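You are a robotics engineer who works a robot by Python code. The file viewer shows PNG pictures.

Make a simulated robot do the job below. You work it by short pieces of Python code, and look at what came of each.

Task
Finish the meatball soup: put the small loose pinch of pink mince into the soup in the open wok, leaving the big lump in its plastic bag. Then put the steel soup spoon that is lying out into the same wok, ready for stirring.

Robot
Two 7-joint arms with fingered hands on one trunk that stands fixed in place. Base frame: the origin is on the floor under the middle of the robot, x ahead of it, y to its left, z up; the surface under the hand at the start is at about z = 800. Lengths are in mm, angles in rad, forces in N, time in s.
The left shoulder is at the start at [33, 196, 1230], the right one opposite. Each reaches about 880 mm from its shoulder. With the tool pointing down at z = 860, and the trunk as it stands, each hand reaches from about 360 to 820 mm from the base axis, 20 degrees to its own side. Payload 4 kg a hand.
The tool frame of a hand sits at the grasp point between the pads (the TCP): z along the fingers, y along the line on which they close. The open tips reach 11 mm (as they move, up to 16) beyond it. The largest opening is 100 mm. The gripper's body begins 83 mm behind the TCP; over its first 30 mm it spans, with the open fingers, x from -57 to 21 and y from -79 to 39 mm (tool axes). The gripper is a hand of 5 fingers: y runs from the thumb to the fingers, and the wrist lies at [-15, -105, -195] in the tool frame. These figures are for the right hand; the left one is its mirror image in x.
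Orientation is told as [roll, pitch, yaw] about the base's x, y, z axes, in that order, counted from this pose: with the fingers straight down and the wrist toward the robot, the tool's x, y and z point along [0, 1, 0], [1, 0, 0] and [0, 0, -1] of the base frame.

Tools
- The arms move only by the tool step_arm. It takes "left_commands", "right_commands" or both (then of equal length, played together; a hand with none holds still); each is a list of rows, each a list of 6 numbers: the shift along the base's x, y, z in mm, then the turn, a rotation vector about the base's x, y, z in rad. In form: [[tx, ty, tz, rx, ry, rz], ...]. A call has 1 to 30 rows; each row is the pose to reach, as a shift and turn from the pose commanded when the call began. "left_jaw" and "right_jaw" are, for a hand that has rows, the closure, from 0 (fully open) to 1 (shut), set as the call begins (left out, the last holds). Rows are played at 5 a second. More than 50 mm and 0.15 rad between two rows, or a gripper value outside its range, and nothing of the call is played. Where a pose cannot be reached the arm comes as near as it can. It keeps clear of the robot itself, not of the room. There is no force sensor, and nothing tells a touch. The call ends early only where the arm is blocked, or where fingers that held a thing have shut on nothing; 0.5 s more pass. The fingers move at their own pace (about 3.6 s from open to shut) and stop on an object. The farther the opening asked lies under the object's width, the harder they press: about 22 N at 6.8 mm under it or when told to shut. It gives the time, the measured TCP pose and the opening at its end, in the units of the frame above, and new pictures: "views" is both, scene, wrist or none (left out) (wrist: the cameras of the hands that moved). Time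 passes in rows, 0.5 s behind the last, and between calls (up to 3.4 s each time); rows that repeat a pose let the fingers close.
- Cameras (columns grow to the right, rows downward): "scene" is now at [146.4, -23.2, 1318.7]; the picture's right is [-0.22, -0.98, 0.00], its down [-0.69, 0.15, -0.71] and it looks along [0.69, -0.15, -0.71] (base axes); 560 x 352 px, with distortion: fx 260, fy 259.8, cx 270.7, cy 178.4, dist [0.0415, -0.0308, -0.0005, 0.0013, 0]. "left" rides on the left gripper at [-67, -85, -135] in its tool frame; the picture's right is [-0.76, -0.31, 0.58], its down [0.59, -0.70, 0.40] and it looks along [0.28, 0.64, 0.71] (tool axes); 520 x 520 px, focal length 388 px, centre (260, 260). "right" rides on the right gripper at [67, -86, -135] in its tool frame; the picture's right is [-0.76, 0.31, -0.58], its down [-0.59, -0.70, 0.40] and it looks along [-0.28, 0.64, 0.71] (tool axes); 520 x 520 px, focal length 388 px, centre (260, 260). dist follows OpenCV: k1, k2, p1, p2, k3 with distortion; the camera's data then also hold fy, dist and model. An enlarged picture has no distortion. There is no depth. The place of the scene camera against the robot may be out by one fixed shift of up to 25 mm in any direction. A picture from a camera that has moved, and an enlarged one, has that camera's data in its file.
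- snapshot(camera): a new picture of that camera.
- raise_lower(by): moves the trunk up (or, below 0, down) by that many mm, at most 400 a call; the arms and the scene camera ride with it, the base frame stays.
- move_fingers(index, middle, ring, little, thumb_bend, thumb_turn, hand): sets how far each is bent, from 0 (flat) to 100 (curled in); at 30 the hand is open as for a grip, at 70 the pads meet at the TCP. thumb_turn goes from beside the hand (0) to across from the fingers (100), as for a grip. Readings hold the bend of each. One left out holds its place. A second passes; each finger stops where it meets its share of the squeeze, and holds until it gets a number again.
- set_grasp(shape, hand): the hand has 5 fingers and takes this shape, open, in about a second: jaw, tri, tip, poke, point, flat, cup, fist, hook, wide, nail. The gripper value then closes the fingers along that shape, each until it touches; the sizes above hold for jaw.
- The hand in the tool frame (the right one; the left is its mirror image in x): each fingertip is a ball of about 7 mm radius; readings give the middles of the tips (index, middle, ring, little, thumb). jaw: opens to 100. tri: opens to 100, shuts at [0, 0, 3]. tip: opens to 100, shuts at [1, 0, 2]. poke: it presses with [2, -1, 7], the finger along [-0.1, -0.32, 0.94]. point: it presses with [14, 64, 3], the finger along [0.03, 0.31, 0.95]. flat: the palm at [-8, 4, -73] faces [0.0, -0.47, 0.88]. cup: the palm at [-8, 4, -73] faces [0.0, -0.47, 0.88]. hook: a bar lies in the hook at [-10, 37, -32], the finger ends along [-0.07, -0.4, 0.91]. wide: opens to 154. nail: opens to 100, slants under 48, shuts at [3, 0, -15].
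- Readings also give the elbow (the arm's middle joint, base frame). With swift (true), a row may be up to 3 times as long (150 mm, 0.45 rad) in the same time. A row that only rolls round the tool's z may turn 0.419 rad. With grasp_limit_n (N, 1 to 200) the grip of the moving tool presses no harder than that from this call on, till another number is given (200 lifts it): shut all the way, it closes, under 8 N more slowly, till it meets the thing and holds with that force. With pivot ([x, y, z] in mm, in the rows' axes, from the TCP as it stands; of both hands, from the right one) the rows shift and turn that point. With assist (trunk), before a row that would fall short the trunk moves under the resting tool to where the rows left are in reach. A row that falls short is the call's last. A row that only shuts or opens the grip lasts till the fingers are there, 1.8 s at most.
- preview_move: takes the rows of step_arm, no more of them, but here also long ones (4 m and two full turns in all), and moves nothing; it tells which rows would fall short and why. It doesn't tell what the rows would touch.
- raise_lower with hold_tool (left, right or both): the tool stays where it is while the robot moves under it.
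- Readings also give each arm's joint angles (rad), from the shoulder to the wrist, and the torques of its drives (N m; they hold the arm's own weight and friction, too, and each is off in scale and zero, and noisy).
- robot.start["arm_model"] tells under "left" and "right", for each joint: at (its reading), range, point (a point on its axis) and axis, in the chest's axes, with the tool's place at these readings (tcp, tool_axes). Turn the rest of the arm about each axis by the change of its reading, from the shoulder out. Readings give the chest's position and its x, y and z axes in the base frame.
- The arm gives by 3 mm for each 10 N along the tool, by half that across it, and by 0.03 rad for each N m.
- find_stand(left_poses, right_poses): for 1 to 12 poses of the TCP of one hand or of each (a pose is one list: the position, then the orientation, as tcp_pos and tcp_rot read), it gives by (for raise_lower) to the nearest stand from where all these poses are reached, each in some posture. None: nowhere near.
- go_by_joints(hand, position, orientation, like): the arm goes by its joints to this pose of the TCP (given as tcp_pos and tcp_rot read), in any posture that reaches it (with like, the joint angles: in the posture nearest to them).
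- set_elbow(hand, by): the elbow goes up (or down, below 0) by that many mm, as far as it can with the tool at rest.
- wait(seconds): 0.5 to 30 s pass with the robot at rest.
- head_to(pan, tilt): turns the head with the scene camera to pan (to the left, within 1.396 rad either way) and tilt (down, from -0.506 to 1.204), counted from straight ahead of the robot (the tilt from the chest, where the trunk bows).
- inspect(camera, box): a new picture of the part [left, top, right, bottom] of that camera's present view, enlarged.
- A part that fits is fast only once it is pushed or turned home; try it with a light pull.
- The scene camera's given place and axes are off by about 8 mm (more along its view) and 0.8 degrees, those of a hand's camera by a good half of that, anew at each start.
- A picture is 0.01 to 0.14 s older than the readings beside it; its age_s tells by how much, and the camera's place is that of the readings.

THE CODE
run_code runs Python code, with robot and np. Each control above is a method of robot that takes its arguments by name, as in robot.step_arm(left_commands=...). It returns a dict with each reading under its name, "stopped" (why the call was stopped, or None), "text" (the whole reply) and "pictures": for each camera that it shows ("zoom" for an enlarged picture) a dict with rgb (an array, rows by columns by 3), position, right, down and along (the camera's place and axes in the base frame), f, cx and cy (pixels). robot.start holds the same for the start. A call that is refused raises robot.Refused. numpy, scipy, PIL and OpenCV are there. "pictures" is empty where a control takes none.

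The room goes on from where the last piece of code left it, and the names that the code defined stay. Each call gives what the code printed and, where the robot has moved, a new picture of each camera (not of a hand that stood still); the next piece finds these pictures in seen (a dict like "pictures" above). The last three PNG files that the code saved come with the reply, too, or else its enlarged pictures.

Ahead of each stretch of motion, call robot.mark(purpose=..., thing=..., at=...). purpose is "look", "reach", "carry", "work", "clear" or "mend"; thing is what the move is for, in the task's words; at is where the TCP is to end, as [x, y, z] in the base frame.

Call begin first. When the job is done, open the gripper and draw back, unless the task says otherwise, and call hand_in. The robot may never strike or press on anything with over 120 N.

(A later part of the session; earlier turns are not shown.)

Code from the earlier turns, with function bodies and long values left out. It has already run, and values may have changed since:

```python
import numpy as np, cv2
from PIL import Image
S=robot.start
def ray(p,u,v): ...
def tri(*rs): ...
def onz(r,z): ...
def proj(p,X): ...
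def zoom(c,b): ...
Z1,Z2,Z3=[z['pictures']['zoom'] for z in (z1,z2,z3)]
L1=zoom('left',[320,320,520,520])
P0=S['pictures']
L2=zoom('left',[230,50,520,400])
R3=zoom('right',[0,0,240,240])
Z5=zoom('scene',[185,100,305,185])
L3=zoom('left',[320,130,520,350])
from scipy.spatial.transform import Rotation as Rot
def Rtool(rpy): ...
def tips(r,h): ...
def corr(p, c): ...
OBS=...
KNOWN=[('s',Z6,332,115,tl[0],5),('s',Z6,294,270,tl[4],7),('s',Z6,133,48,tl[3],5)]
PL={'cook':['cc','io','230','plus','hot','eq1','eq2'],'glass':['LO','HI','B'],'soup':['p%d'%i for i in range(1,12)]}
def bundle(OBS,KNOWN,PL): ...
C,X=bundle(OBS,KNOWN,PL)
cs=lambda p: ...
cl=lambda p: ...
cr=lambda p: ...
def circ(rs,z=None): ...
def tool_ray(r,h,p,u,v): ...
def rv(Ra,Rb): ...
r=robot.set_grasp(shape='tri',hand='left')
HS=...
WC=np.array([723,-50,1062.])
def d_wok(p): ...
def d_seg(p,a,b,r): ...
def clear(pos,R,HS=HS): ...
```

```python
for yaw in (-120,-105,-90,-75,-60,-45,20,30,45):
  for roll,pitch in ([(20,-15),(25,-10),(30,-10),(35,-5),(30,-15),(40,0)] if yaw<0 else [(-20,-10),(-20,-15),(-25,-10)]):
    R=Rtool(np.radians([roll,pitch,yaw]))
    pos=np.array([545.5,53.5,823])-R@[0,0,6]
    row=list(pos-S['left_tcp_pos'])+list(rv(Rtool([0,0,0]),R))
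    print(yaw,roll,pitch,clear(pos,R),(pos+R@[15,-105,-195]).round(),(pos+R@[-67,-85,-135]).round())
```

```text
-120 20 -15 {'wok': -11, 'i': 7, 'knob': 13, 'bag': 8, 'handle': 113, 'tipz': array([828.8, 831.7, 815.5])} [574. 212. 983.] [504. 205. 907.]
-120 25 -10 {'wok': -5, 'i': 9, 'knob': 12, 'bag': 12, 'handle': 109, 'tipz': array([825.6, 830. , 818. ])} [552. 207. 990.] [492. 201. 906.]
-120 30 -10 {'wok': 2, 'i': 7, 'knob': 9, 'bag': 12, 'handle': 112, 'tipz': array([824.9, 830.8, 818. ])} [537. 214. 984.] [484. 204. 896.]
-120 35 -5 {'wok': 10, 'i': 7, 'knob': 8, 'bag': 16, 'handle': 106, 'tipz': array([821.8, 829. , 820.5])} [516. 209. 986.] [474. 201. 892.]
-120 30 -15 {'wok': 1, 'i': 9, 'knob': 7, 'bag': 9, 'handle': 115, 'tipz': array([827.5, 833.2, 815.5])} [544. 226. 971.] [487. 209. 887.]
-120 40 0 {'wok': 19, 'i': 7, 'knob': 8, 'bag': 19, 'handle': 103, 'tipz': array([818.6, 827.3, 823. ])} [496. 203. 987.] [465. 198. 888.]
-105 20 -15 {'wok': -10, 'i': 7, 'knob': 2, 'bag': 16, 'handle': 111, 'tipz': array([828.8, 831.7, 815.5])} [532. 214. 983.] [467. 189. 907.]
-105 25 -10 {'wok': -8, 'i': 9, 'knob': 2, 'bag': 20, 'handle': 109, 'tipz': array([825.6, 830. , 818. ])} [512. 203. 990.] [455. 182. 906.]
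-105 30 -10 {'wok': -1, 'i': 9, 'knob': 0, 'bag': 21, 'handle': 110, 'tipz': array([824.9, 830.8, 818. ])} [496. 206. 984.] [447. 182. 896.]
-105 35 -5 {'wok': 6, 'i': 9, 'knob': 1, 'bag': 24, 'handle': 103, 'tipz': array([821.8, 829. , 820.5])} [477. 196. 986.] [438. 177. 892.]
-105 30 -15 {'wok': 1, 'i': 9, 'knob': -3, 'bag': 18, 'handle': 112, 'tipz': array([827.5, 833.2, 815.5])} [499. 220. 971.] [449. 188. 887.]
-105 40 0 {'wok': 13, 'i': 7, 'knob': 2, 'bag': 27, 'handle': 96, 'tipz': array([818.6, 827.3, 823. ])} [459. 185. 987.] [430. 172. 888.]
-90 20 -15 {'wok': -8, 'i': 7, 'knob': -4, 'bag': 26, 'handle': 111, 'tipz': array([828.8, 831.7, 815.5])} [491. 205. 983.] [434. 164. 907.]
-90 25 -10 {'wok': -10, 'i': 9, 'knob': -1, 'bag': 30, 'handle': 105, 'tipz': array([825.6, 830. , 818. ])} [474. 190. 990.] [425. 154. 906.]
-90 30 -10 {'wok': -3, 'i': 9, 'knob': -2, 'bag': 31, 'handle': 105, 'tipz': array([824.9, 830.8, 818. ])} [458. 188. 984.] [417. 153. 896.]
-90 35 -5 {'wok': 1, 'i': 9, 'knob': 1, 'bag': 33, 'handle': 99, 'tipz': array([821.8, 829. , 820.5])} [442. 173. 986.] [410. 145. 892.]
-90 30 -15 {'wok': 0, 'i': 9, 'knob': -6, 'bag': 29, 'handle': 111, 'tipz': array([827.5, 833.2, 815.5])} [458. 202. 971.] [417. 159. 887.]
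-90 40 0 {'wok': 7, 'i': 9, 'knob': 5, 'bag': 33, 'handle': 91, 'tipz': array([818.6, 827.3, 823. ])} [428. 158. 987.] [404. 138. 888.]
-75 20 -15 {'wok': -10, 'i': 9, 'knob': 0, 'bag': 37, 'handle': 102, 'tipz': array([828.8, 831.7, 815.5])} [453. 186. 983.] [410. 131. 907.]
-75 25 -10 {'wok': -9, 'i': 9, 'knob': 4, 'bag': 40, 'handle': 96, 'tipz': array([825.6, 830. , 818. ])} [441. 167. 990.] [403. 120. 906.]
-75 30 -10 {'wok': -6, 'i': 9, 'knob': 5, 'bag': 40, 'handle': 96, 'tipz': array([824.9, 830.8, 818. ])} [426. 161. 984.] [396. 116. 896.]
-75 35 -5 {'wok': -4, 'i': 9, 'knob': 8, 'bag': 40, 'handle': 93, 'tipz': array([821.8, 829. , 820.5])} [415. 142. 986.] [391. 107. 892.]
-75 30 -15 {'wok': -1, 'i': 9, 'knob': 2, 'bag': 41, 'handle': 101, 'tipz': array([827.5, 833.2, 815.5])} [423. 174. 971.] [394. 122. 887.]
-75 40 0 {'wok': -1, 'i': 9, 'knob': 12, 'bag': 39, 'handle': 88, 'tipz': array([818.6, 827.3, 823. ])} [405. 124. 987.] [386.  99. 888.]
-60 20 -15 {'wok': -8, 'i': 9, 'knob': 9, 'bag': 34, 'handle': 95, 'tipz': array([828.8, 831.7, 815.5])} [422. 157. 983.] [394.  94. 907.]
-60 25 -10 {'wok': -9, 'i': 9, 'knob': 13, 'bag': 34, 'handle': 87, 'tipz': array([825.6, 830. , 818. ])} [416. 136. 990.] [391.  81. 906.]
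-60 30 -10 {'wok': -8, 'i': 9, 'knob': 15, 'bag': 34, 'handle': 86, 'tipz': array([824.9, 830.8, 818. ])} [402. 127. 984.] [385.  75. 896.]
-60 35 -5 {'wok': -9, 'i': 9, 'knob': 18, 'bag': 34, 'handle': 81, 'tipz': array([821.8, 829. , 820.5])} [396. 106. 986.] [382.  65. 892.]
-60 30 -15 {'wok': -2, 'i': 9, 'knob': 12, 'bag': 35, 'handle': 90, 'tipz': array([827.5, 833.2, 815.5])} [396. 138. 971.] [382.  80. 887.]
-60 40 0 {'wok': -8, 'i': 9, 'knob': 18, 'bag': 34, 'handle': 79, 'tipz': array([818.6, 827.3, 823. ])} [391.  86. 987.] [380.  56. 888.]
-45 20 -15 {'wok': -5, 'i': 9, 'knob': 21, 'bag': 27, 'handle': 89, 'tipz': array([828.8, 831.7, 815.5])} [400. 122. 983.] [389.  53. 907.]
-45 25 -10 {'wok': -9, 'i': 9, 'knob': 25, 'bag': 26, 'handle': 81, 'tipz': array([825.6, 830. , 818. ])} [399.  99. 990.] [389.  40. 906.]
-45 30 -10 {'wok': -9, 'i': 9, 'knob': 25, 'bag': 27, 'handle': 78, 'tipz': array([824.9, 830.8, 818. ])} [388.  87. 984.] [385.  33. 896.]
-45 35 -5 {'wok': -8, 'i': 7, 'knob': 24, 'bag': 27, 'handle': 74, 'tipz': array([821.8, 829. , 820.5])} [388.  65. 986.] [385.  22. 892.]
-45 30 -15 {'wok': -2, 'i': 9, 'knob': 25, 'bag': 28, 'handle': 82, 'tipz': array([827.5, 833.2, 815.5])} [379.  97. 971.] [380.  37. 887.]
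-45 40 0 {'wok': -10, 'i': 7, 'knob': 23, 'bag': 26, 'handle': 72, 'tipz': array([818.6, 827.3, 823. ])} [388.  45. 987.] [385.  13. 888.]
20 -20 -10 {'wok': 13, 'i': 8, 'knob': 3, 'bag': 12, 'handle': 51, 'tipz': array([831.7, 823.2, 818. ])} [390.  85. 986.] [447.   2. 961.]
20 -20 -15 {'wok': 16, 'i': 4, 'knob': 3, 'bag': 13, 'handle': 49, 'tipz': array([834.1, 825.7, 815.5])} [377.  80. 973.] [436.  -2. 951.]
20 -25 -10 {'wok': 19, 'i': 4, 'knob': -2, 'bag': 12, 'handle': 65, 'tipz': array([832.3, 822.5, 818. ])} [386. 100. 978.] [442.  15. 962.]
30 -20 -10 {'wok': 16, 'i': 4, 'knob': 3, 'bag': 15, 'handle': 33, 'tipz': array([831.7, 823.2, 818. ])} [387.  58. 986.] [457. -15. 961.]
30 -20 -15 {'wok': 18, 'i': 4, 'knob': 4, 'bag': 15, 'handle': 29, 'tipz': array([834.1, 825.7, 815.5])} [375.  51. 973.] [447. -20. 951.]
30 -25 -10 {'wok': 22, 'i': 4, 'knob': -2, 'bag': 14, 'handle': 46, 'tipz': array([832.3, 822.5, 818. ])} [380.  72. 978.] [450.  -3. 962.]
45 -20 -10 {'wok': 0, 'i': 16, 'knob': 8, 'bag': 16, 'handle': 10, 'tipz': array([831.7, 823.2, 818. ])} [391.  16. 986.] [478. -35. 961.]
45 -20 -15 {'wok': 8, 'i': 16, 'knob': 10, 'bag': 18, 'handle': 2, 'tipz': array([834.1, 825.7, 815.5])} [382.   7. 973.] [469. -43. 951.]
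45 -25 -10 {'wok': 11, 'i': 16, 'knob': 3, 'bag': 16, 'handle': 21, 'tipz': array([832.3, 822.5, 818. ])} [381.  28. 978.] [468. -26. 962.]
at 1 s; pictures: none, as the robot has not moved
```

```python
from scipy.interpolate import CubicSpline, PchipInterpolator
from scipy.spatial.transform import Slerp
CMD={'left':(np.array(S['left_tcp_pos'],float),Rtool([0,0,0])),'right':(np.array(S['right_tcp_pos'],float),Rtool([0,0,0]))}
def plan(h,wps,n,ease=True):
    p0,Ra=CMD[h];P=[p0]+[np.array(w[0],float) for w in wps];Rs=[Ra]+[w[1] for w in wps]
    d=[np.linalg.norm(P[i+1]-P[i])+100*np.linalg.norm(rv(Rs[i],Rs[i+1]))+1e-3 for i in range(len(wps))]
    s=np.r_[0,np.cumsum(d)];s/=s[-1]
    f=PchipInterpolator(s,np.array(P));sl=Slerp(s,Rot.from_matrix(Rs))
    t=np.arange(1,n+1)/n
    if ease: t=0.35*t+0.65*(3*t**2-2*t**3)
    t=np.clip(t,0,1)
    return [(f(a),sl(a).as_matrix()) for a in t]
def rows(h,path):
    p0,Ra=CMD[h];return [[float(a) for a in np.r_[p-p0,rv(Ra,R)]] for p,R in path]
def show(r,h):
    print('stopped',r['stopped'],'t',r['time'])
    for k in ('tcp_pos','tcp_rot','width','bend','fingertips','joint angles','joint torques','elbow'): print(' ',k,r[h+'_'+k])
    print('  chest',r['chest position'])
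def go(h,path,jaw=None,**kw):
    a={h+'_commands':rows(h,path)}
    if jaw is not None:a[h+'_jaw']=jaw
    r=robot.step_arm(**a,**kw);CMD[h]=path[-1];show(r,h);print('  cmd',path[-1][0].round(1));return r
def pv(h,path): print(robot.preview_move(**{h+'_commands':rows(h,path)})['text'])
RG=Rtool(np.radians([-16,-16,12]))
PG=np.array([545.5,53.5,825])-RG@[0,0,6]
out=np.array([-0.86,0.51,0])
path=plan('left',[(PG+out*80+[0,0,150],RG),(PG+out*26+[0,0,48],RG)],16)
for p,R in path: print(p.round(),clear(p,R))
pv('left',path+[(PG,RG)])
```

```text
[ 519.   45. 1197.] {'wok': 224, 'i': 1, 'knob': 351, 'bag': 351, 'handle': 253, 'tipz': array([1192.6, 1189.4, 1190.8])}
[ 511.   53. 1184.] {'wok': 212, 'i': 1, 'knob': 337, 'bag': 339, 'handle': 246, 'tipz': array([1180.5, 1177.1, 1177.5])}
[ 503.   61. 1168.] {'wok': 197, 'i': 1, 'knob': 320, 'bag': 324, 'handle': 237, 'tipz': array([1165. , 1161.2, 1160.5])}
[ 494.   70. 1149.] {'wok': 179, 'i': 1, 'knob': 301, 'bag': 306, 'handle': 226, 'tipz': array([1146.4, 1142.3, 1140.3])}
[ 487.   78. 1126.] {'wok': 160, 'i': 1, 'knob': 279, 'bag': 285, 'handle': 215, 'tipz': array([1125.4, 1120.8, 1117.3])}
[ 482.   84. 1102.] {'wok': 140, 'i': 1, 'knob': 255, 'bag': 262, 'handle': 203, 'tipz': array([1102.3, 1097.2, 1092.2])}
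[ 478.   89. 1076.] {'wok': 119, 'i': 1, 'knob': 229, 'bag': 238, 'handle': 192, 'tipz': array([1077.6, 1072.1, 1065.5])}
[ 476.   93. 1050.] {'wok': 98, 'i': 1, 'knob': 203, 'bag': 213, 'handle': 181, 'tipz': array([1052. , 1046. , 1037.9])}
[ 475.   95. 1022.] {'wok': 77, 'i': 0, 'knob': 177, 'bag': 188, 'handle': 173, 'tipz': array([1026.1, 1019.6, 1010. ])}
[475.  95. 996.] {'wok': 59, 'i': 0, 'knob': 151, 'bag': 164, 'handle': 166, 'tipz': array([1000.5,  993.5,  982.5])}
[476.  95. 970.] {'wok': 45, 'i': 0, 'knob': 125, 'bag': 140, 'handle': 150, 'tipz': array([975.4, 968.1, 956.3])}
[483.  91. 945.] {'wok': 33, 'i': 0, 'knob': 101, 'bag': 116, 'handle': 133, 'tipz': array([951. , 943.7, 931.9])}
[494.  85. 923.] {'wok': 20, 'i': 2, 'knob': 79, 'bag': 94, 'handle': 115, 'tipz': array([928.8, 921.5, 909.7])}
[505.  78. 904.] {'wok': 11, 'i': 2, 'knob': 62, 'bag': 76, 'handle': 99, 'tipz': array([909.7, 902.4, 890.6])}
[515.  72. 889.] {'wok': 9, 'i': 2, 'knob': 51, 'bag': 62, 'handle': 87, 'tipz': array([894.5, 887.2, 875.5])}
[521.  68. 879.] {'wok': 9, 'i': 2, 'knob': 45, 'bag': 53, 'handle': 79, 'tipz': array([884. , 876.8, 865. ])}
every row is in reach
left fingertips at the last pose, as now bent (base frame): [[596.0, 57.0, 848.0], [597.0, 73.0, 840.0], [515.0, 81.0, 853.0], [512.0, 94.0, 856.0], [489.0, 42.0, 812.0]]
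at 1 s; pictures: scene
```

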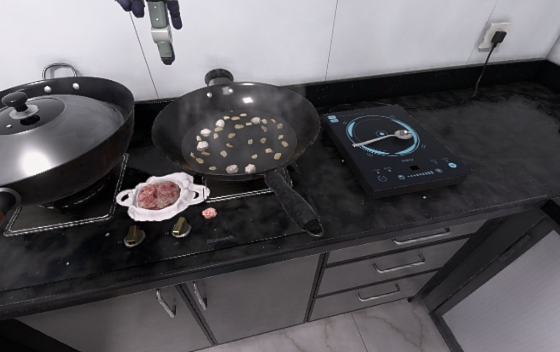

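```python
PRE=PG+np.array([-46,20,52])
path=plan('left',[(PG+[-85,40,150],RG),(PRE,RG)],16)
print([clear(p,R)['wok'] for p,R in path])
for t in np.linspace(0,1,6): print(clear(PRE+(PG-PRE)*t,RG))
r=go('left',path,jaw=0.53,views='both')
rA=r
LA=r['pictures']['left']
ZA=zoom('scene',[150,160,270,250])
```

```text
[224, 213, 199, 183, 166, 147, 128, 108, 89, 73, 60, 50, 40, 28, 26, 26]
{'wok': 26, 'i': 2, 'knob': 43, 'bag': 65, 'handle': 90, 'tipz': array([888. , 880.8, 869. ])}
{'wok': 23, 'i': 4, 'knob': 36, 'bag': 55, 'handle': 82, 'tipz': array([877.6, 870.4, 858.6])}
{'wok': 18, 'i': 4, 'knob': 32, 'bag': 46, 'handle': 75, 'tipz': array([867.2, 860. , 848.2])}
{'wok': 15, 'i': 4, 'knob': 28, 'bag': 36, 'handle': 68, 'tipz': array([856.8, 849.6, 837.8])}
{'wok': 12, 'i': 4, 'knob': 19, 'bag': 25, 'handle': 61, 'tipz': array([846.4, 839.2, 827.4])}
{'wok': 10, 'i': 4, 'knob': 11, 'bag': 13, 'handle': 56, 'tipz': array([836. , 828.8, 817. ])}
stopped None t 4.7
  tcp_pos [496.8, 74.5, 883.3]
  tcp_rot [-0.277, -0.279, 0.209]
  width 48.1
  bend [51.0, 51.0, 94.0, 96.0, 51.0, 100.0]
  fingertips [[-8.8, 31.4, 4.2], [8.4, 29.1, 4.7], [23.5, -17.2, -40.9], [33.5, -16.0, -49.6], [-0.6, -30.8, 3.6]]
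  joint angles [0.885, 0.764, -1.41, 2.138, -0.003, -1.316, 1.749]
  joint torques [12.36, 3.04, 6.32, 4.76, -1.01, 0.12, -0.13]
  elbow [235.9, 410.3, 1056.5]
  chest [13.9, -1.2, 1231.9]
  cmd [497.6  74.8 882.5]
at 5 s; pictures: scene, left, 029_zoom.png
```

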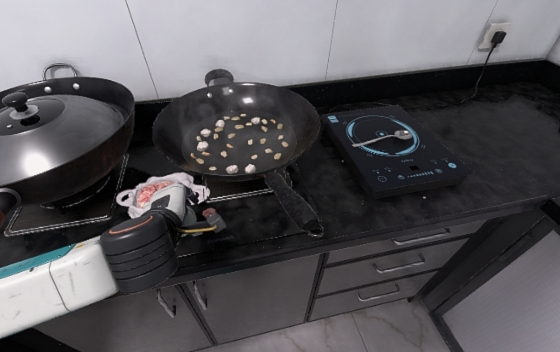

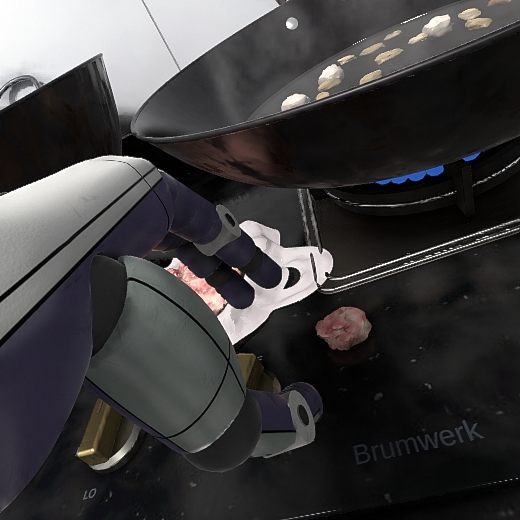

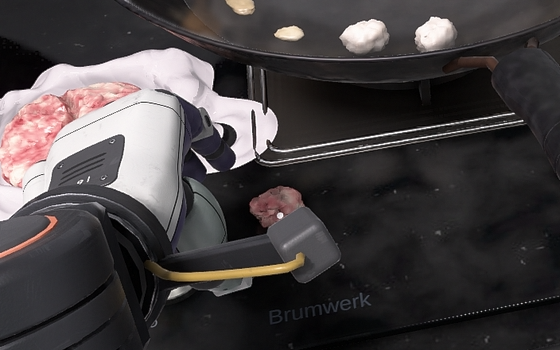

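```python
LA1=zoom('left',[280,260,510,490])
LA2=zoom('left',[260,0,520,260])
for n in ['mince','B','ball1','ball3','ball4','ball5','p5','riv2','o1','p1']: print(n,proj(cl(LA),X[n]).round(1),proj(cl(LA1),X[n]).round(1),proj(cl(LA2),X[n]).round(1))
def overlay(p,curves,name,scale=2):
    im=cv2.resize(np.ascontiguousarray(p['rgb']),None,fx=scale,fy=scale,interpolation=cv2.INTER_CUBIC)
    im=(255*(im/255.)**0.65).astype(np.uint8)
    for pts,col in curves:
        for q in pts:
            if (np.array(q)-p['position'])@p['along']<10: continue
            u=(proj(p,q)+0.5)*scale-0.5
            if abs(u).max()<5000: cv2.circle(im,(int(round(u[0])),int(round(u[1]))),1,col,-1)
    Image.fromarray(im).save(name)
def ring(rr,z,c=(723,-50),n=240): return [np.array([c[0]+rr*np.cos(a),c[1]+rr*np.sin(a),z]) for a in np.linspace(0,2*np.pi,n)]
overlay(cl(LA),[(ring(207,955),(255,0,0)),(ring(155,888),(0,255,0)),(ring(187,920),(255,255,0)),(ring(100,850),(0,255,255)),(tips(rA,'left'),(255,0,255))],'ov.png')
```

```text
mince [343.7 324. ] [144.1 144.7] [167.5 648. ]
B [362.3 451.5] [186.  432.9] [204.5 903. ]
ball1 [400.  139.4] [ 271.4 -272.7] [280.1 278.8]
ball3 [288.9 126.6] [  20.2 -301.6] [ 57.8 253.2]
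ball4 [331.7  72.7] [ 117.  -423.5] [143.5 145.4]
ball5 [438.4  23.5] [ 358.2 -534.8] [356.8  46.9]
p5 [393.6  31.4] [ 257.  -516.8] [267.3  62.8]
riv2 [345.2 -11. ] [ 147.4 -612.7] [170.4 -22. ]
o1 [502.2  -3.8] [ 502.5 -596.5] [484.5  -7.7]
p1 [538.8  -9.5] [ 585.2 -609.4] [557.6 -19.1]
at 5 s; pictures: ov.png
```

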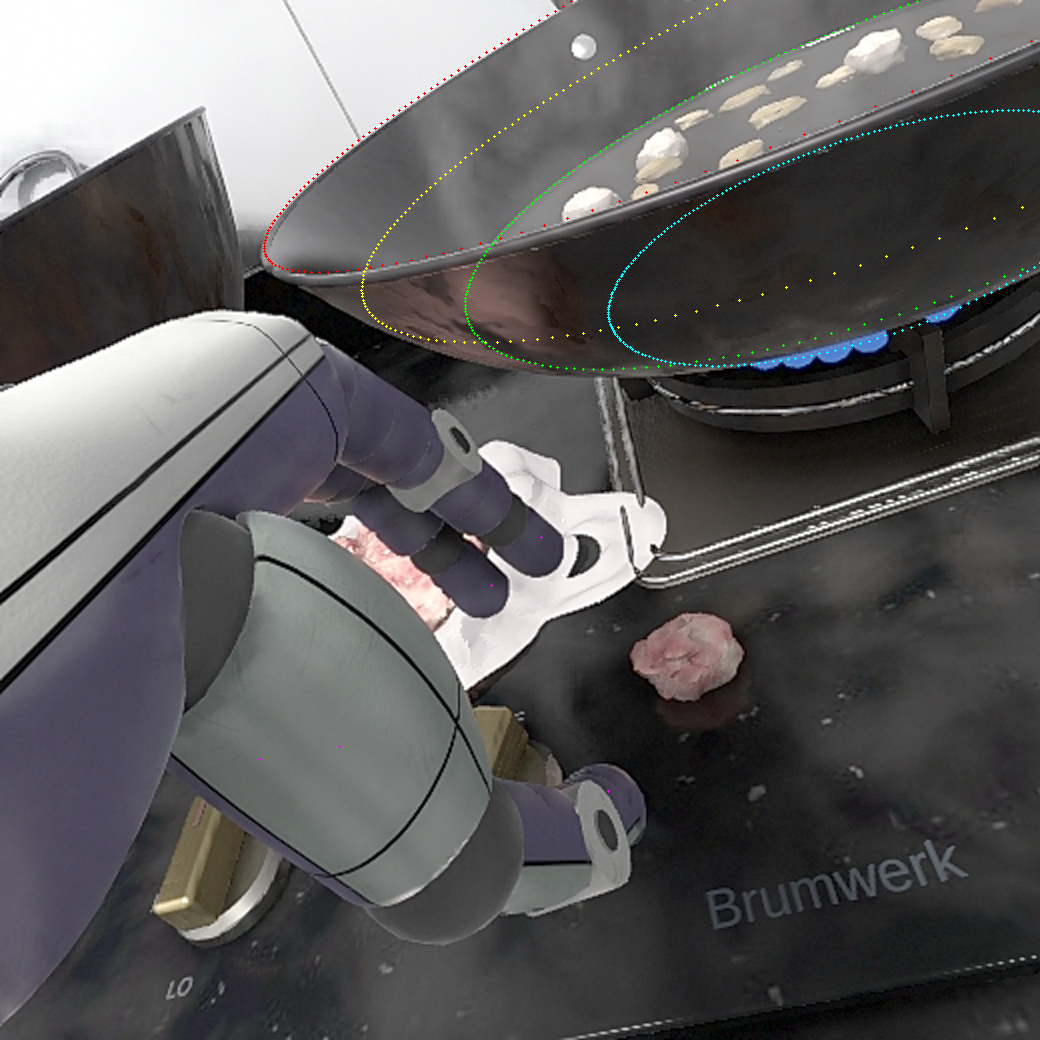

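```python
h=lambda u,v:((u+0.5)/2-0.5,(v+0.5)/2-0.5)
OBS['mince'].append(('l',LA,*h(687,656)))
OBS['B'].append(('l',LA,*h(722,909)))
OBS['ball5'].append(('l',LA,*h(874,53)))
OBS['p5'].append(('l',LA,*h(786,70)))
OBS['p2'].append(('l',LA,*h(939,27)))
OBS['p3'].append(('l',LA,*h(956,46)))
OBS['speck']=[('l',LA,*h(756,793)),('l',L1,392,333)]
OBS['speck2']=[('l',LA,*h(827,721)),('l',L1,418,273)]
OBS['riv1']=[('l',LA,*h(583,46)),('l',L3,7,90),('s',Z3,223.5,72.5)]
PL['glass']+=['speck','speck2']
C,X=bundle(OBS,KNOWN,PL)
print([onz(ray(cl(LA),*h(*q)),X['mince'][2]) for q in [(631,658),(744,652)]])
```

```text
cost 17.83566083635298 90
[[-12.5376  10.2902  -5.8144   0.0021  -0.0043   0.0043]
 [ -2.5288   1.9901  -1.107    0.0017  -0.0075  -0.0003]
 [  1.2654   0.3648  -1.4573  -0.0035  -0.0025   0.0045]]
mince [545.8  55.1 814.5] [2.2 1.3 1.7]
LO [483.  132.2 807.8] [2.3 1.4 1.9]
HI [514.3 153.4 807.9] [2.3 1.5 1.9]
B [472.   61.6 807.8] [2.1 1.4 1.9]
ball1 [614.7 -14.5 882.3] [2.1 1.3 1.8]
ball3 [725.   52.4 881.2] [2.5 1.4 2.1]
ball4 [822.8  -2.8 881.5] [2.9 1.6 2.5]
ball5 [ 815.6 -109.2  881.9] [1.9 1.5 1. ]
o1 [ 797.9 -159.2  884. ] [2.  1.5 1.4]
p1 [ 766.5 -172.6  883.9] [1.9 1.4 1.2]
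p2 [ 801.5 -133.4  883.8] [1.9 1.5 1. ]
p3 [ 765.2 -125.5  883.5] [1.8 1.4 1. ]
p4 [ 712.4 -161.   885. ] [1.9 1.3 1.2]
p5 [850.5 -76.3 884.7] [1.9 1.6 1. ]
p6 [710.9 -75.4 884.4] [2.  1.3 1.3]
p7 [646.5 -75.1 884.4] [1.9 1.3 1.3]
p8 [625.2  31.5 884.5] [2.  1.3 1.3]
p9 [676.6  -0.2 884.3] [2.  1.3 1.3]
p10 [660.4  61.3 884.6] [2.1 1.3 1.3]
p11 [751.5 -28.6 884.1] [2.1 1.4 1.3]
riv2 [916.8 -51.2 934.1] [2.1 1.8 1.5]
cc [ 704.2 -473.6  850.9] [2.7 1.8 1.9]
io [ 535.1 -578.2  851. ] [2.7 2.2 2. ]
230 [ 530.8 -378.3  851. ] [2.3 1.6 1.9]
plus [ 524.8 -530.4  851. ] [2.6 2.  1.9]
hot [ 826.9 -362.4  850.9] [2.8 1.7 1.9]
eq1 [ 622.1 -392.2  850.9] [2.4 1.6 1.9]
eq2 [ 786.4 -555.4  850.9] [3.2 2.2 1.9]
speck [499.4  46.6 807.8] [2.2 1.3 1.9]
speck2 [514.9  23.1 807.9] [2.2 1.3 1.9]
riv1 [907.6  15.4 932.8] [2.  1.8 1.1]
[array([551.7,  72.8, 814.5]), array([540.7,  38.2, 814.5])]
at 5 s; pictures: none, as the robot has not moved
```

```python
rim=[ray(cs(Z3),*q) for q in [(118,140),(280,48.5),(428,125),(370,63),(160,200),(390,185)]]+[ray(cl(L2),*q) for q in [(122,320),(470,16),(350,513),(165,437),(300,60)]]+[ray(cr(R3),*q) for q in [(242,310),(200,178),(140,468)]]
print('rim',circ(rim))
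sp=[ray(cs(Z5),*q) for q in [(20,190),(280,41),(493,175),(100,85),(430,77)]]+[ray(cl(L2),*q) for q in [(204,320),(420,123),(345,453)]]+[ray(cr(R3),142,330)]
print('soup',circ(sp),circ(sp,884.5))
WC=np.array([724,-50,1059.5])
def d_wok(p):
    q=p-WC;rr=np.hypot(*q[:2]);ang=np.arctan2(rr,-q[2])
    dr=np.hypot(rr-207,p[2]-952)-3
    return min(abs(np.linalg.norm(q)-234)-2,dr) if ang<np.arctan2(208,107) else dr
# silhouette check
for q in [(330,302),(400,338),(480,364),(560,375),(680,373),(800,352),(930,315),(1030,275)]:
    o,d=ray(cl(LA),*h(*q));t=(WC-o)@d;P=o+t*d;print(round(np.linalg.norm(P-WC),1),P.round())
M=np.array([545.8,55.1,816.])
HS2=HS.copy();HS2[0]=[-8.8,36,4,7.2];HS2[1]=[8.4,34,5,7.2];HS2[14]=[-.6,-35,3.6,7.2];HS2[2,1]=48;HS2[3,1]=48
for yaw in (12,0,-10,-20):
  for roll,pitch,off in [(-8,-8,10),(-6,-10,10),(-4,-12,10),(-8,-12,8),(-10,-10,8),(0,-12,10)]:
    R=Rtool(np.radians([roll,pitch,yaw]))
    pos=M-R@[0,off,4];pos[2]+=816.5-(pos+R@HS2[14,:3])[2]
    print(yaw,roll,pitch,off,pos.round(1),clear(pos,R,HS2))
```

```text
rim (array([723.6, -49.4, 208.9, 953.7]), array([-1.3,  0.7,  0.7, -0.8, -0.5,  1.1,  0.2, -0.3, -1. ,  1.7, -0.2, -0.6,  0.8, -0.4]))
soup (array([723.5, -49.2, 155.4, 886.9]), array([-0.6, -0.5, -0.2,  0.3,  0.4,  0.4, -0.1,  0.2,  0.1])) (array([725.8, -49.1, 156.3, 950. ]), array([-1. ,  0.6, -0. ,  0.8,  1.2, -0.2, -0.4,  0.6, -1.5]))
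234.2 [624. 123. 937.]
235.7 [622. 108. 917.]
235.9 [621.  88. 898.]
234.6 [620.  65. 883.]
232.3 [618.  28. 868.]
230.6 [613. -10. 861.]
231.0 [604. -47. 862.]
231.8 [597. -72. 867.]
12 -8 -8 10 [535.5  53.5 824.8] {'wok': 5, 'i': 8, 'knob': 10, 'bag': 16, 'handle': 35, 'tipz': array([827.1, 823.5, 816.5])}
12 -6 -10 10 [535.4  53.3 826. ] {'wok': 4, 'i': 8, 'knob': 13, 'bag': 17, 'handle': 30, 'tipz': array([829.3, 826.2, 816.5])}
12 -4 -12 10 [535.4  53.2 827.2] {'wok': 3, 'i': 8, 'knob': 17, 'bag': 18, 'handle': 26, 'tipz': array([831.4, 828.9, 816.5])}
12 -8 -12 8 [537.2  53.8 827.2] {'wok': 5, 'i': 8, 'knob': 13, 'bag': 16, 'handle': 36, 'tipz': array([832. , 828.3, 816.5])}
12 -10 -10 8 [537.3  54.  826. ] {'wok': 6, 'i': 8, 'knob': 10, 'bag': 15, 'handle': 41, 'tipz': array([829.8, 825.6, 816.5])}
12 0 -12 10 [535.4  52.9 827.3] {'wok': 0, 'i': 8, 'knob': 21, 'bag': 18, 'handle': 17, 'tipz': array([830.9, 829.5, 816.5])}
0 -8 -8 10 [535.3  55.7 824.8] {'wok': 4, 'i': 8, 'knob': 13, 'bag': 15, 'handle': 60, 'tipz': array([827.1, 823.5, 816.5])}
0 -6 -10 10 [535.3  55.5 826. ] {'wok': 4, 'i': 8, 'knob': 16, 'bag': 16, 'handle': 56, 'tipz': array([829.3, 826.2, 816.5])}
0 -4 -12 10 [535.2  55.4 827.2] {'wok': 4, 'i': 8, 'knob': 18, 'bag': 17, 'handle': 53, 'tipz': array([831.4, 828.9, 816.5])}
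0 -8 -12 8 [537.2  55.7 827.2] {'wok': 5, 'i': 8, 'knob': 16, 'bag': 15, 'handle': 62, 'tipz': array([832. , 828.3, 816.5])}
0 -10 -10 8 [537.2  55.8 826. ] {'wok': 5, 'i': 8, 'knob': 13, 'bag': 14, 'handle': 66, 'tipz': array([829.8, 825.6, 816.5])}
0 0 -12 10 [535.2  55.1 827.3] {'wok': 2, 'i': 8, 'knob': 22, 'bag': 17, 'handle': 43, 'tipz': array([830.9, 829.5, 816.5])}
-10 -8 -8 10 [535.6  57.5 824.8] {'wok': 4, 'i': 8, 'knob': 18, 'bag': 15, 'handle': 82, 'tipz': array([827.1, 823.5, 816.5])}
-10 -6 -10 10 [535.5  57.3 826. ] {'wok': 4, 'i': 8, 'knob': 20, 'bag': 16, 'handle': 79, 'tipz': array([829.3, 826.2, 816.5])}
-10 -4 -12 10 [535.4  57.2 827.2] {'wok': 5, 'i': 8, 'knob': 22, 'bag': 17, 'handle': 76, 'tipz': array([831.4, 828.9, 816.5])}
-10 -8 -12 8 [537.4  57.2 827.2] {'wok': 5, 'i': 8, 'knob': 20, 'bag': 15, 'handle': 85, 'tipz': array([832. , 828.3, 816.5])}
-10 -10 -10 8 [537.5  57.3 826. ] {'wok': 4, 'i': 8, 'knob': 18, 'bag': 14, 'handle': 88, 'tipz': array([829.8, 825.6, 816.5])}
-10 0 -12 10 [535.3  56.9 827.3] {'wok': 3, 'i': 8, 'knob': 24, 'bag': 17, 'handle': 67, 'tipz': array([830.9, 829.5, 816.5])}
-20 -8 -8 10 [536.2  59.2 824.8] {'wok': 3, 'i': 8, 'knob': 18, 'bag': 17, 'handle': 103, 'tipz': array([827.1, 823.5, 816.5])}
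-20 -6 -10 10 [536.   59.1 826. ] {'wok': 4, 'i': 8, 'knob': 20, 'bag': 17, 'handle': 101, 'tipz': array([829.3, 826.2, 816.5])}
-20 -4 -12 10 [535.9  59.  827.2] {'wok': 6, 'i': 8, 'knob': 21, 'bag': 18, 'handle': 99, 'tipz': array([831.4, 828.9, 816.5])}
-20 -8 -12 8 [537.9  58.6 827.2] {'wok': 5, 'i': 8, 'knob': 18, 'bag': 17, 'handle': 107, 'tipz': array([832. , 828.3, 816.5])}
-20 -10 -10 8 [538.   58.7 826. ] {'wok': 4, 'i': 8, 'knob': 17, 'bag': 16, 'handle': 109, 'tipz': array([829.8, 825.6, 816.5])}
-20 0 -12 10 [535.8  58.7 827.3] {'wok': 5, 'i': 8, 'knob': 24, 'bag': 19, 'handle': 91, 'tipz': array([830.9, 829.5, 816.5])}
at 5 s; pictures: none, as the robot has not moved
```

```python
ZB=zoom('scene',[160,172,220,212]);LB=zoom('left',[60,130,320,390])
Rn=Rtool(rA['left_tcp_rot']);pn=np.array(rA['left_tcp_pos'])
def sph(p,c,r_):
    d=c-p['position'];d/=np.linalg.norm(d);a=np.cross(d,[0,0,1.]);a/=np.linalg.norm(a);b=np.cross(d,a)
    return [c+r_*(a*np.cos(t)+b*np.sin(t)) for t in np.linspace(0,6.28,40)]
HS3=HS.copy();ft=np.array(rA['left_fingertips']);HS3[0,:3]=ft[0];HS3[1,:3]=ft[1];HS3[14,:3]=ft[4]
for p,nm in ((cs(ZB),'a.png'),(cl(LB),'b.png')):
    overlay(p,[(sph(p,pn+Rn@s[:3],s[3]),(255,0,0) if i!=8 else (0,200,0)) for i,s in enumerate(HS3[:16])],nm)
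```

```text
at 5 s; pictures: a.png, b.png
```

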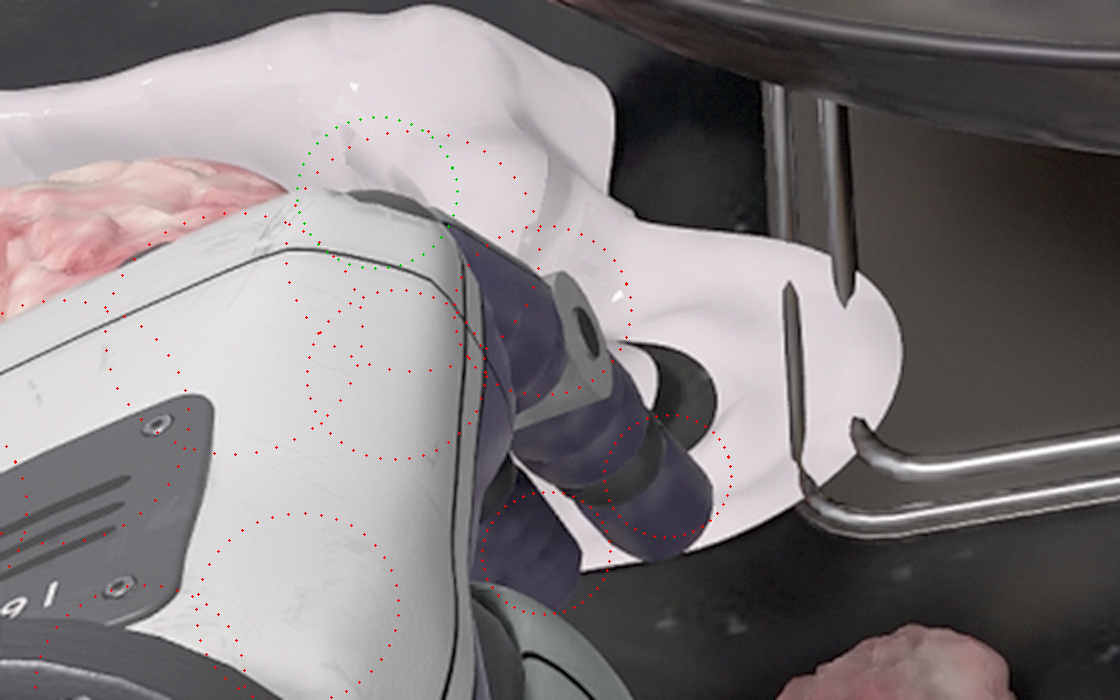

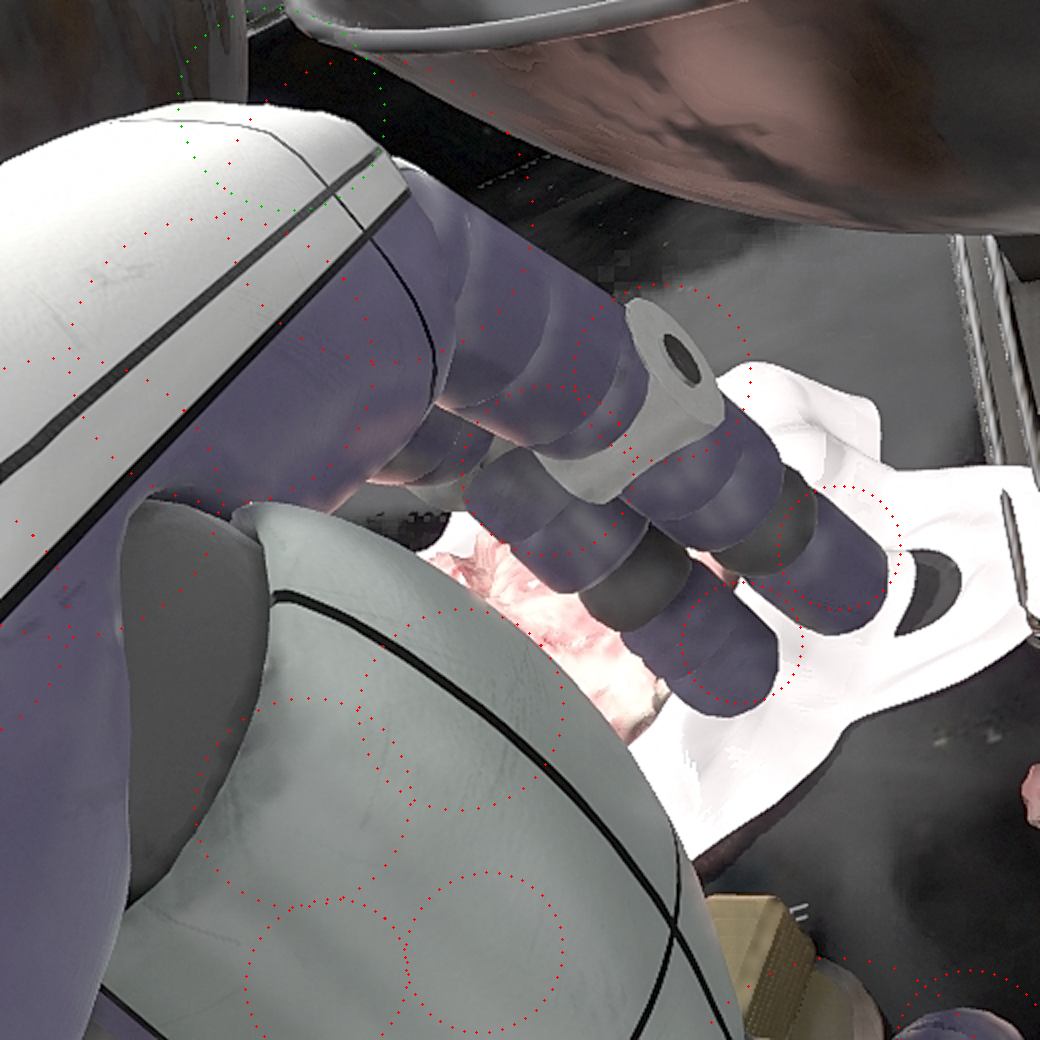

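```python
RG=Rtool(np.radians([-7,-7.5,6]))
PG=M-RG@[0,6.5,4];PG[2]+=816.5-(PG+RG@[-.6,-34,3.6])[2]
robot.mark(purpose='reach',thing='small loose pinch of pink mince',at=[float(a) for a in PG.round()])
Rm=Rtool(np.radians([-10,-10.5,7]))
path=plan('left',[(PG+[-14,7,19],Rm),(PG,RG)],8)
for p,R in path: print(p.round(),clear(p,R,HS2))
r=go('left',path,jaw=0.46,views='both');rB=r
LC=zoom('left',[200,230,400,430])
print([proj(cl(LC),q).round() for q in list(tips(r,'left')[[0,1,4]])+[M]],tips(r,'left'))
```

```text
[500.  73. 878.] {'wok': 21, 'i': 2, 'knob': 43, 'bag': 62, 'handle': 87, 'tipz': array([886.4, 880.6, 865.8])}
[505.  71. 871.] {'wok': 20, 'i': 2, 'knob': 38, 'bag': 55, 'handle': 82, 'tipz': array([878.7, 873.2, 859.4])}
[511.  68. 863.] {'wok': 17, 'i': 4, 'knob': 34, 'bag': 48, 'handle': 76, 'tipz': array([869.1, 864. , 851.4])}
[518.  65. 853.] {'wok': 13, 'i': 4, 'knob': 31, 'bag': 40, 'handle': 69, 'tipz': array([858.5, 853.8, 842.6])}
[525.  62. 844.] {'wok': 9, 'i': 8, 'knob': 24, 'bag': 31, 'handle': 62, 'tipz': array([848. , 843.7, 834. ])}
[531.  59. 835.] {'wok': 5, 'i': 8, 'knob': 19, 'bag': 22, 'handle': 54, 'tipz': array([838.4, 834.5, 826.2])}
[536.  56. 829.] {'wok': 3, 'i': 8, 'knob': 14, 'bag': 16, 'handle': 48, 'tipz': array([830.8, 827.3, 820.1])}
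[539.  55. 824.] {'wok': 1, 'i': 8, 'knob': 13, 'bag': 12, 'handle': 45, 'tipz': array([826.2, 822.9, 816.4])}
stopped stopped in row 6 (left hand): the arm was blocked; the commanded pose is now the measured one t 7.0
  tcp_pos [514.4, 62.0, 845.0]
  tcp_rot [-0.191, -0.186, 0.134]
  width 54.4
  bend [49.0, 48.0, 94.0, 96.0, 49.0, 100.0]
  fingertips [[-8.0, 33.7, 3.8], [8.7, 34.3, 4.7], [23.5, -17.2, -40.9], [33.5, -16.0, -49.6], [0.2, -35.0, 3.4]]
  joint angles [0.86, 0.672, -1.356, 1.979, 0.112, -1.262, 1.578]
  joint torques [13.4, 1.9, 6.38, 4.56, -0.91, 0.24, -0.07]
  elbow [249.5, 388.3, 1037.5]
  chest [15.0, -0.7, 1232.0]
  cmd [538.8  54.9 824.4]
[array([168.,  99.]), array([105., 148.]), array([269., 462.]), array([257., 200.])] [[548.7730051   57.9802615  849.05810582]
 [547.93263882  74.23919539 845.18501233]
 [486.98650555  89.42052722 876.89851107]
 [485.40533996 100.7808892  883.6492215 ]
 [480.99078399  57.04301771 835.20956529]]
at 7 s; pictures: scene, left, 036_zoom.png
```

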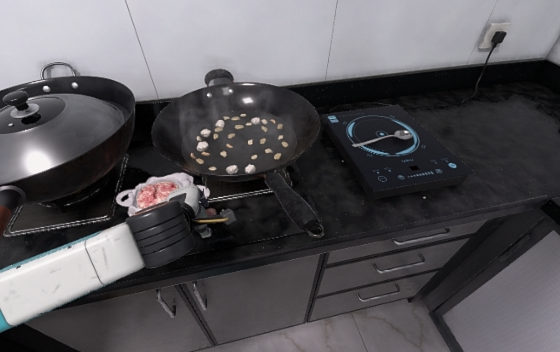

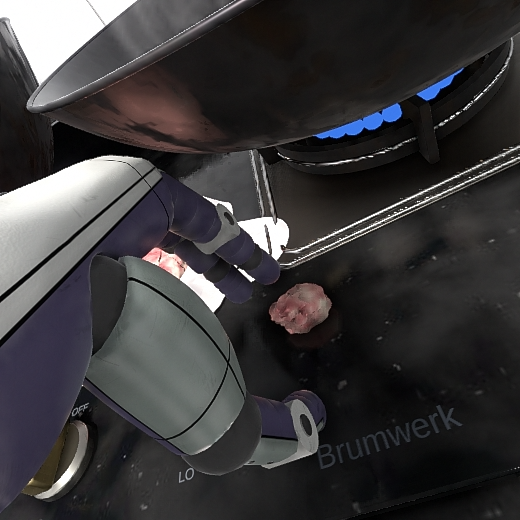

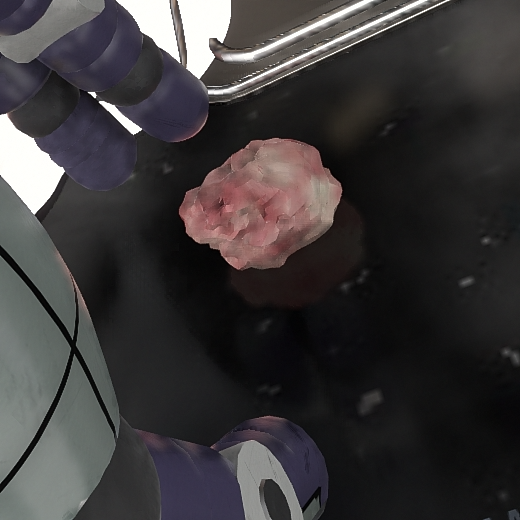

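```python
sn=robot.snapshot(camera='scene')['pictures']['scene']
def crop(p,b,s=4):
    im=p['rgb'][b[1]:b[3],b[0]:b[2]];im=cv2.resize(np.ascontiguousarray(im),None,fx=s,fy=s,interpolation=cv2.INTER_CUBIC);return (255*(im/255.)**0.6).astype(np.uint8)
b=[0,50,140,340]
Image.fromarray(np.hstack([crop(P0['scene'],b,3),crop(rA['pictures']['scene'],b,3),crop(sn,b,3)])).save('cmp.png')
print(sn['position'],rA['pictures']['scene']['position'])
for z in (950,980,1010): print(z,onz(ray(cs(sn),10,195),z),onz(ray(cs(sn),0,215),z))
ZC=zoom('scene',[0,160,140,340]);ZD=zoom('scene',[130,55,350,245])
Image.fromarray((255*(ZC['rgb']/255.)**0.6).astype(np.uint8)).save('c.png')
Image.fromarray(np.vstack([Z3['rgb'],ZD['rgb']])).save('d.png')
```

```text
[ 146.9  -23.4 1319.1] [ 146.1  -23.1 1319.7]
950 [562.3 400.5 950. ] [513.5 396.6 950. ]
980 [527.5 367.  980. ] [482.7 363.4 980. ]
1010 [ 492.8  333.4 1010. ] [ 452.   330.2 1010. ]
at 7 s; pictures: cmp.png, c.png, d.png
```

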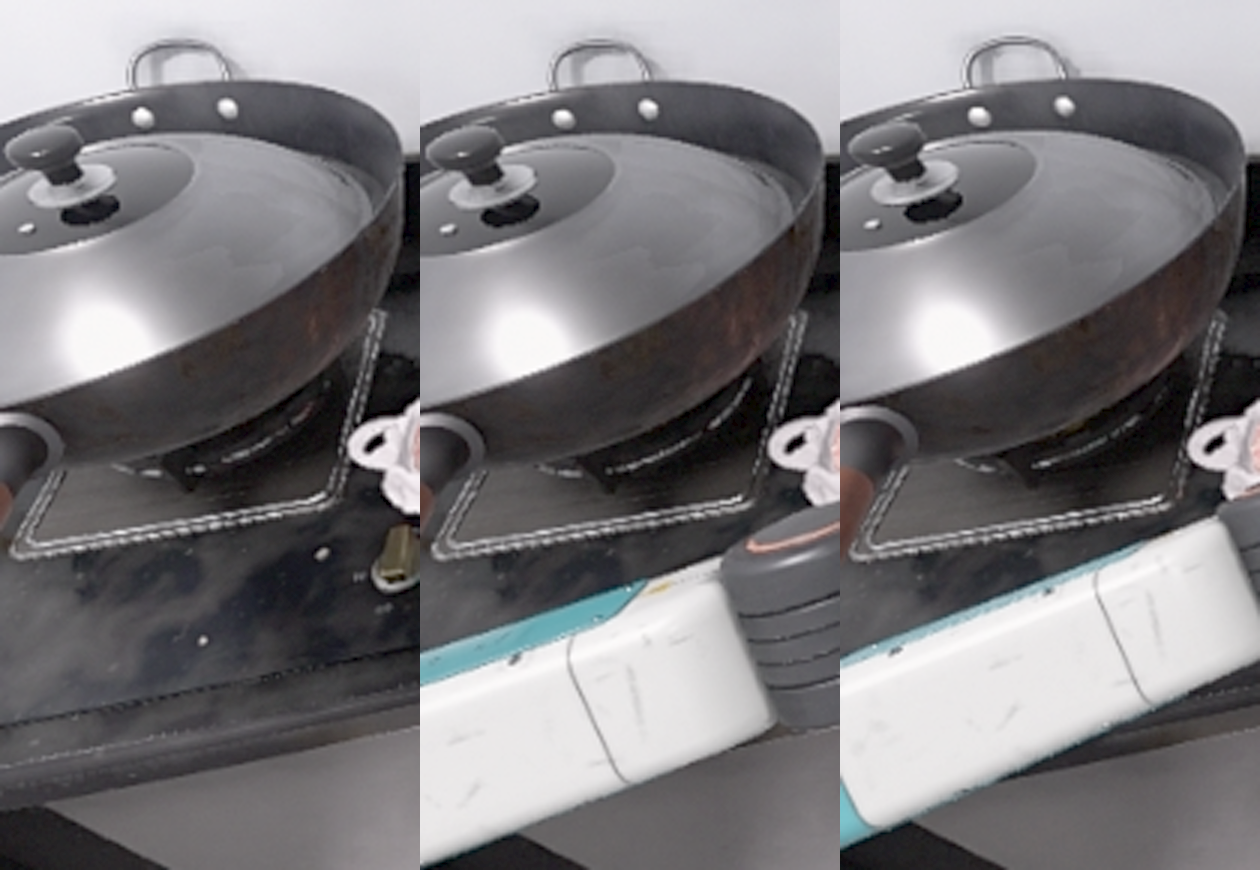

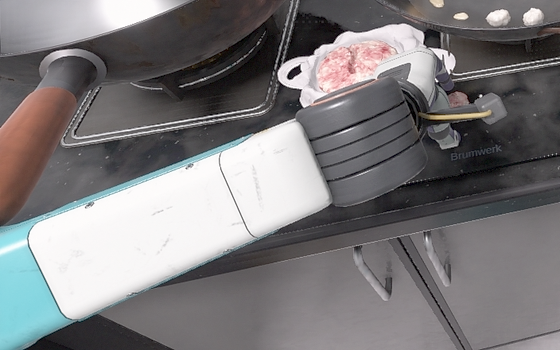

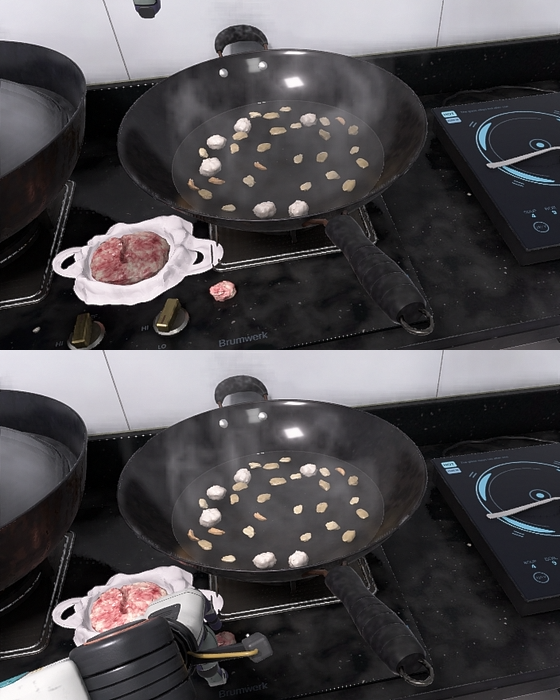

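```python
CMD['left']=(np.array(rB['left_tcp_pos']),Rtool(rB['left_tcp_rot']))
robot.mark(purpose='look',thing='handle of the lidded wok beside the left forearm',at=[float(a) for a in rB['left_tcp_pos']])
r=robot.head_to(pan=0.55,tilt=0.85);rC=r
show(r,'left')
SC=r['pictures']['scene']
print({a:b for a,b in SC.items() if a!='rgb'})
def fk(h,q,r):
    m=S['arm_model'][h];pts=np.array(m['point'],float);ax=np.array(m['axis'],float);tcp=np.array(m['tcp'],float);T=np.array(m['tool_axes'],float)
    for i in range(7):
        R=Rot.from_rotvec(ax[i]/np.linalg.norm(ax[i])*(q[i]-m['at'][i])).as_matrix()
        pts[i+1:]=(pts[i+1:]-pts[i])@R.T+pts[i];ax[i+1:]=ax[i+1:]@R.T;tcp=R@(tcp-pts[i])+pts[i];T=T@R.T
    A=np.array(r['chest axes']);c=np.array(r['chest position'])
    return pts@A+c,ax@A,tcp@A+c,(T@A).T
pts,ax,tcp,T=fk('left',r['left_joint angles'],r);print(pts.round(),ax.round(2),tcp)
overlay(cs(SC),[([pts[i]+(pts[i+1]-pts[i])*t for i in range(2,6) for t in np.linspace(0,1,20)],(255,0,0))],'a.png')
```

```text
stopped None t 8.5
  tcp_pos [514.6, 61.8, 845.1]
  tcp_rot [-0.191, -0.188, 0.135]
  width 54.4
  bend [49.0, 48.0, 94.0, 96.0, 49.0, 100.0]
  fingertips [[-8.0, 33.7, 3.8], [8.7, 34.3, 4.7], [23.5, -17.2, -40.9], [33.5, -16.0, -49.6], [0.2, -35.0, 3.4]]
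  joint angles [0.86, 0.67, -1.356, 1.976, 0.112, -1.262, 1.578]
  joint torques [13.05, 2.02, 6.6, 4.57, -0.84, 0.2, -0.1]
  elbow [243.8, 387.8, 1037.1]
  chest [14.0, -0.4, 1232.0]
{'position': array([ 128.9,   52.7, 1312.7]), 'right': array([ 0.5208, -0.8537, -0.0002]), 'down': array([-0.6408, -0.3908, -0.6608]), 'along': array([ 0.564 ,  0.3443, -0.7506]), 'f': 260.0, 'cx': 270.7, 'cy': 178.4, 'fy': 259.8, 'dist': array([ 0.0415, -0.0308, -0.0005,  0.0013,  0.    ]), 'model': 'radial', 'age_s': 0.036}
[[  34.  125. 1231.]
 [  34.  196. 1231.]
 [  92.  260. 1176.]
 [ 248.  386. 1039.]
 [ 302.  298. 1018.]
 [ 370.   93. 1012.]
 [ 411.   90.  976.]] [[-0.   -1.   -0.  ]
 [ 0.69 -0.    0.73]
 [-0.57 -0.62  0.54]
 [-0.57 -0.17 -0.8 ]
 [-0.31  0.95  0.03]
 [-0.65 -0.2  -0.73]
 [-0.75  0.05  0.66]] [514.18392075  60.25300418 846.42018519]
at 9 s; pictures: scene, a.png
```

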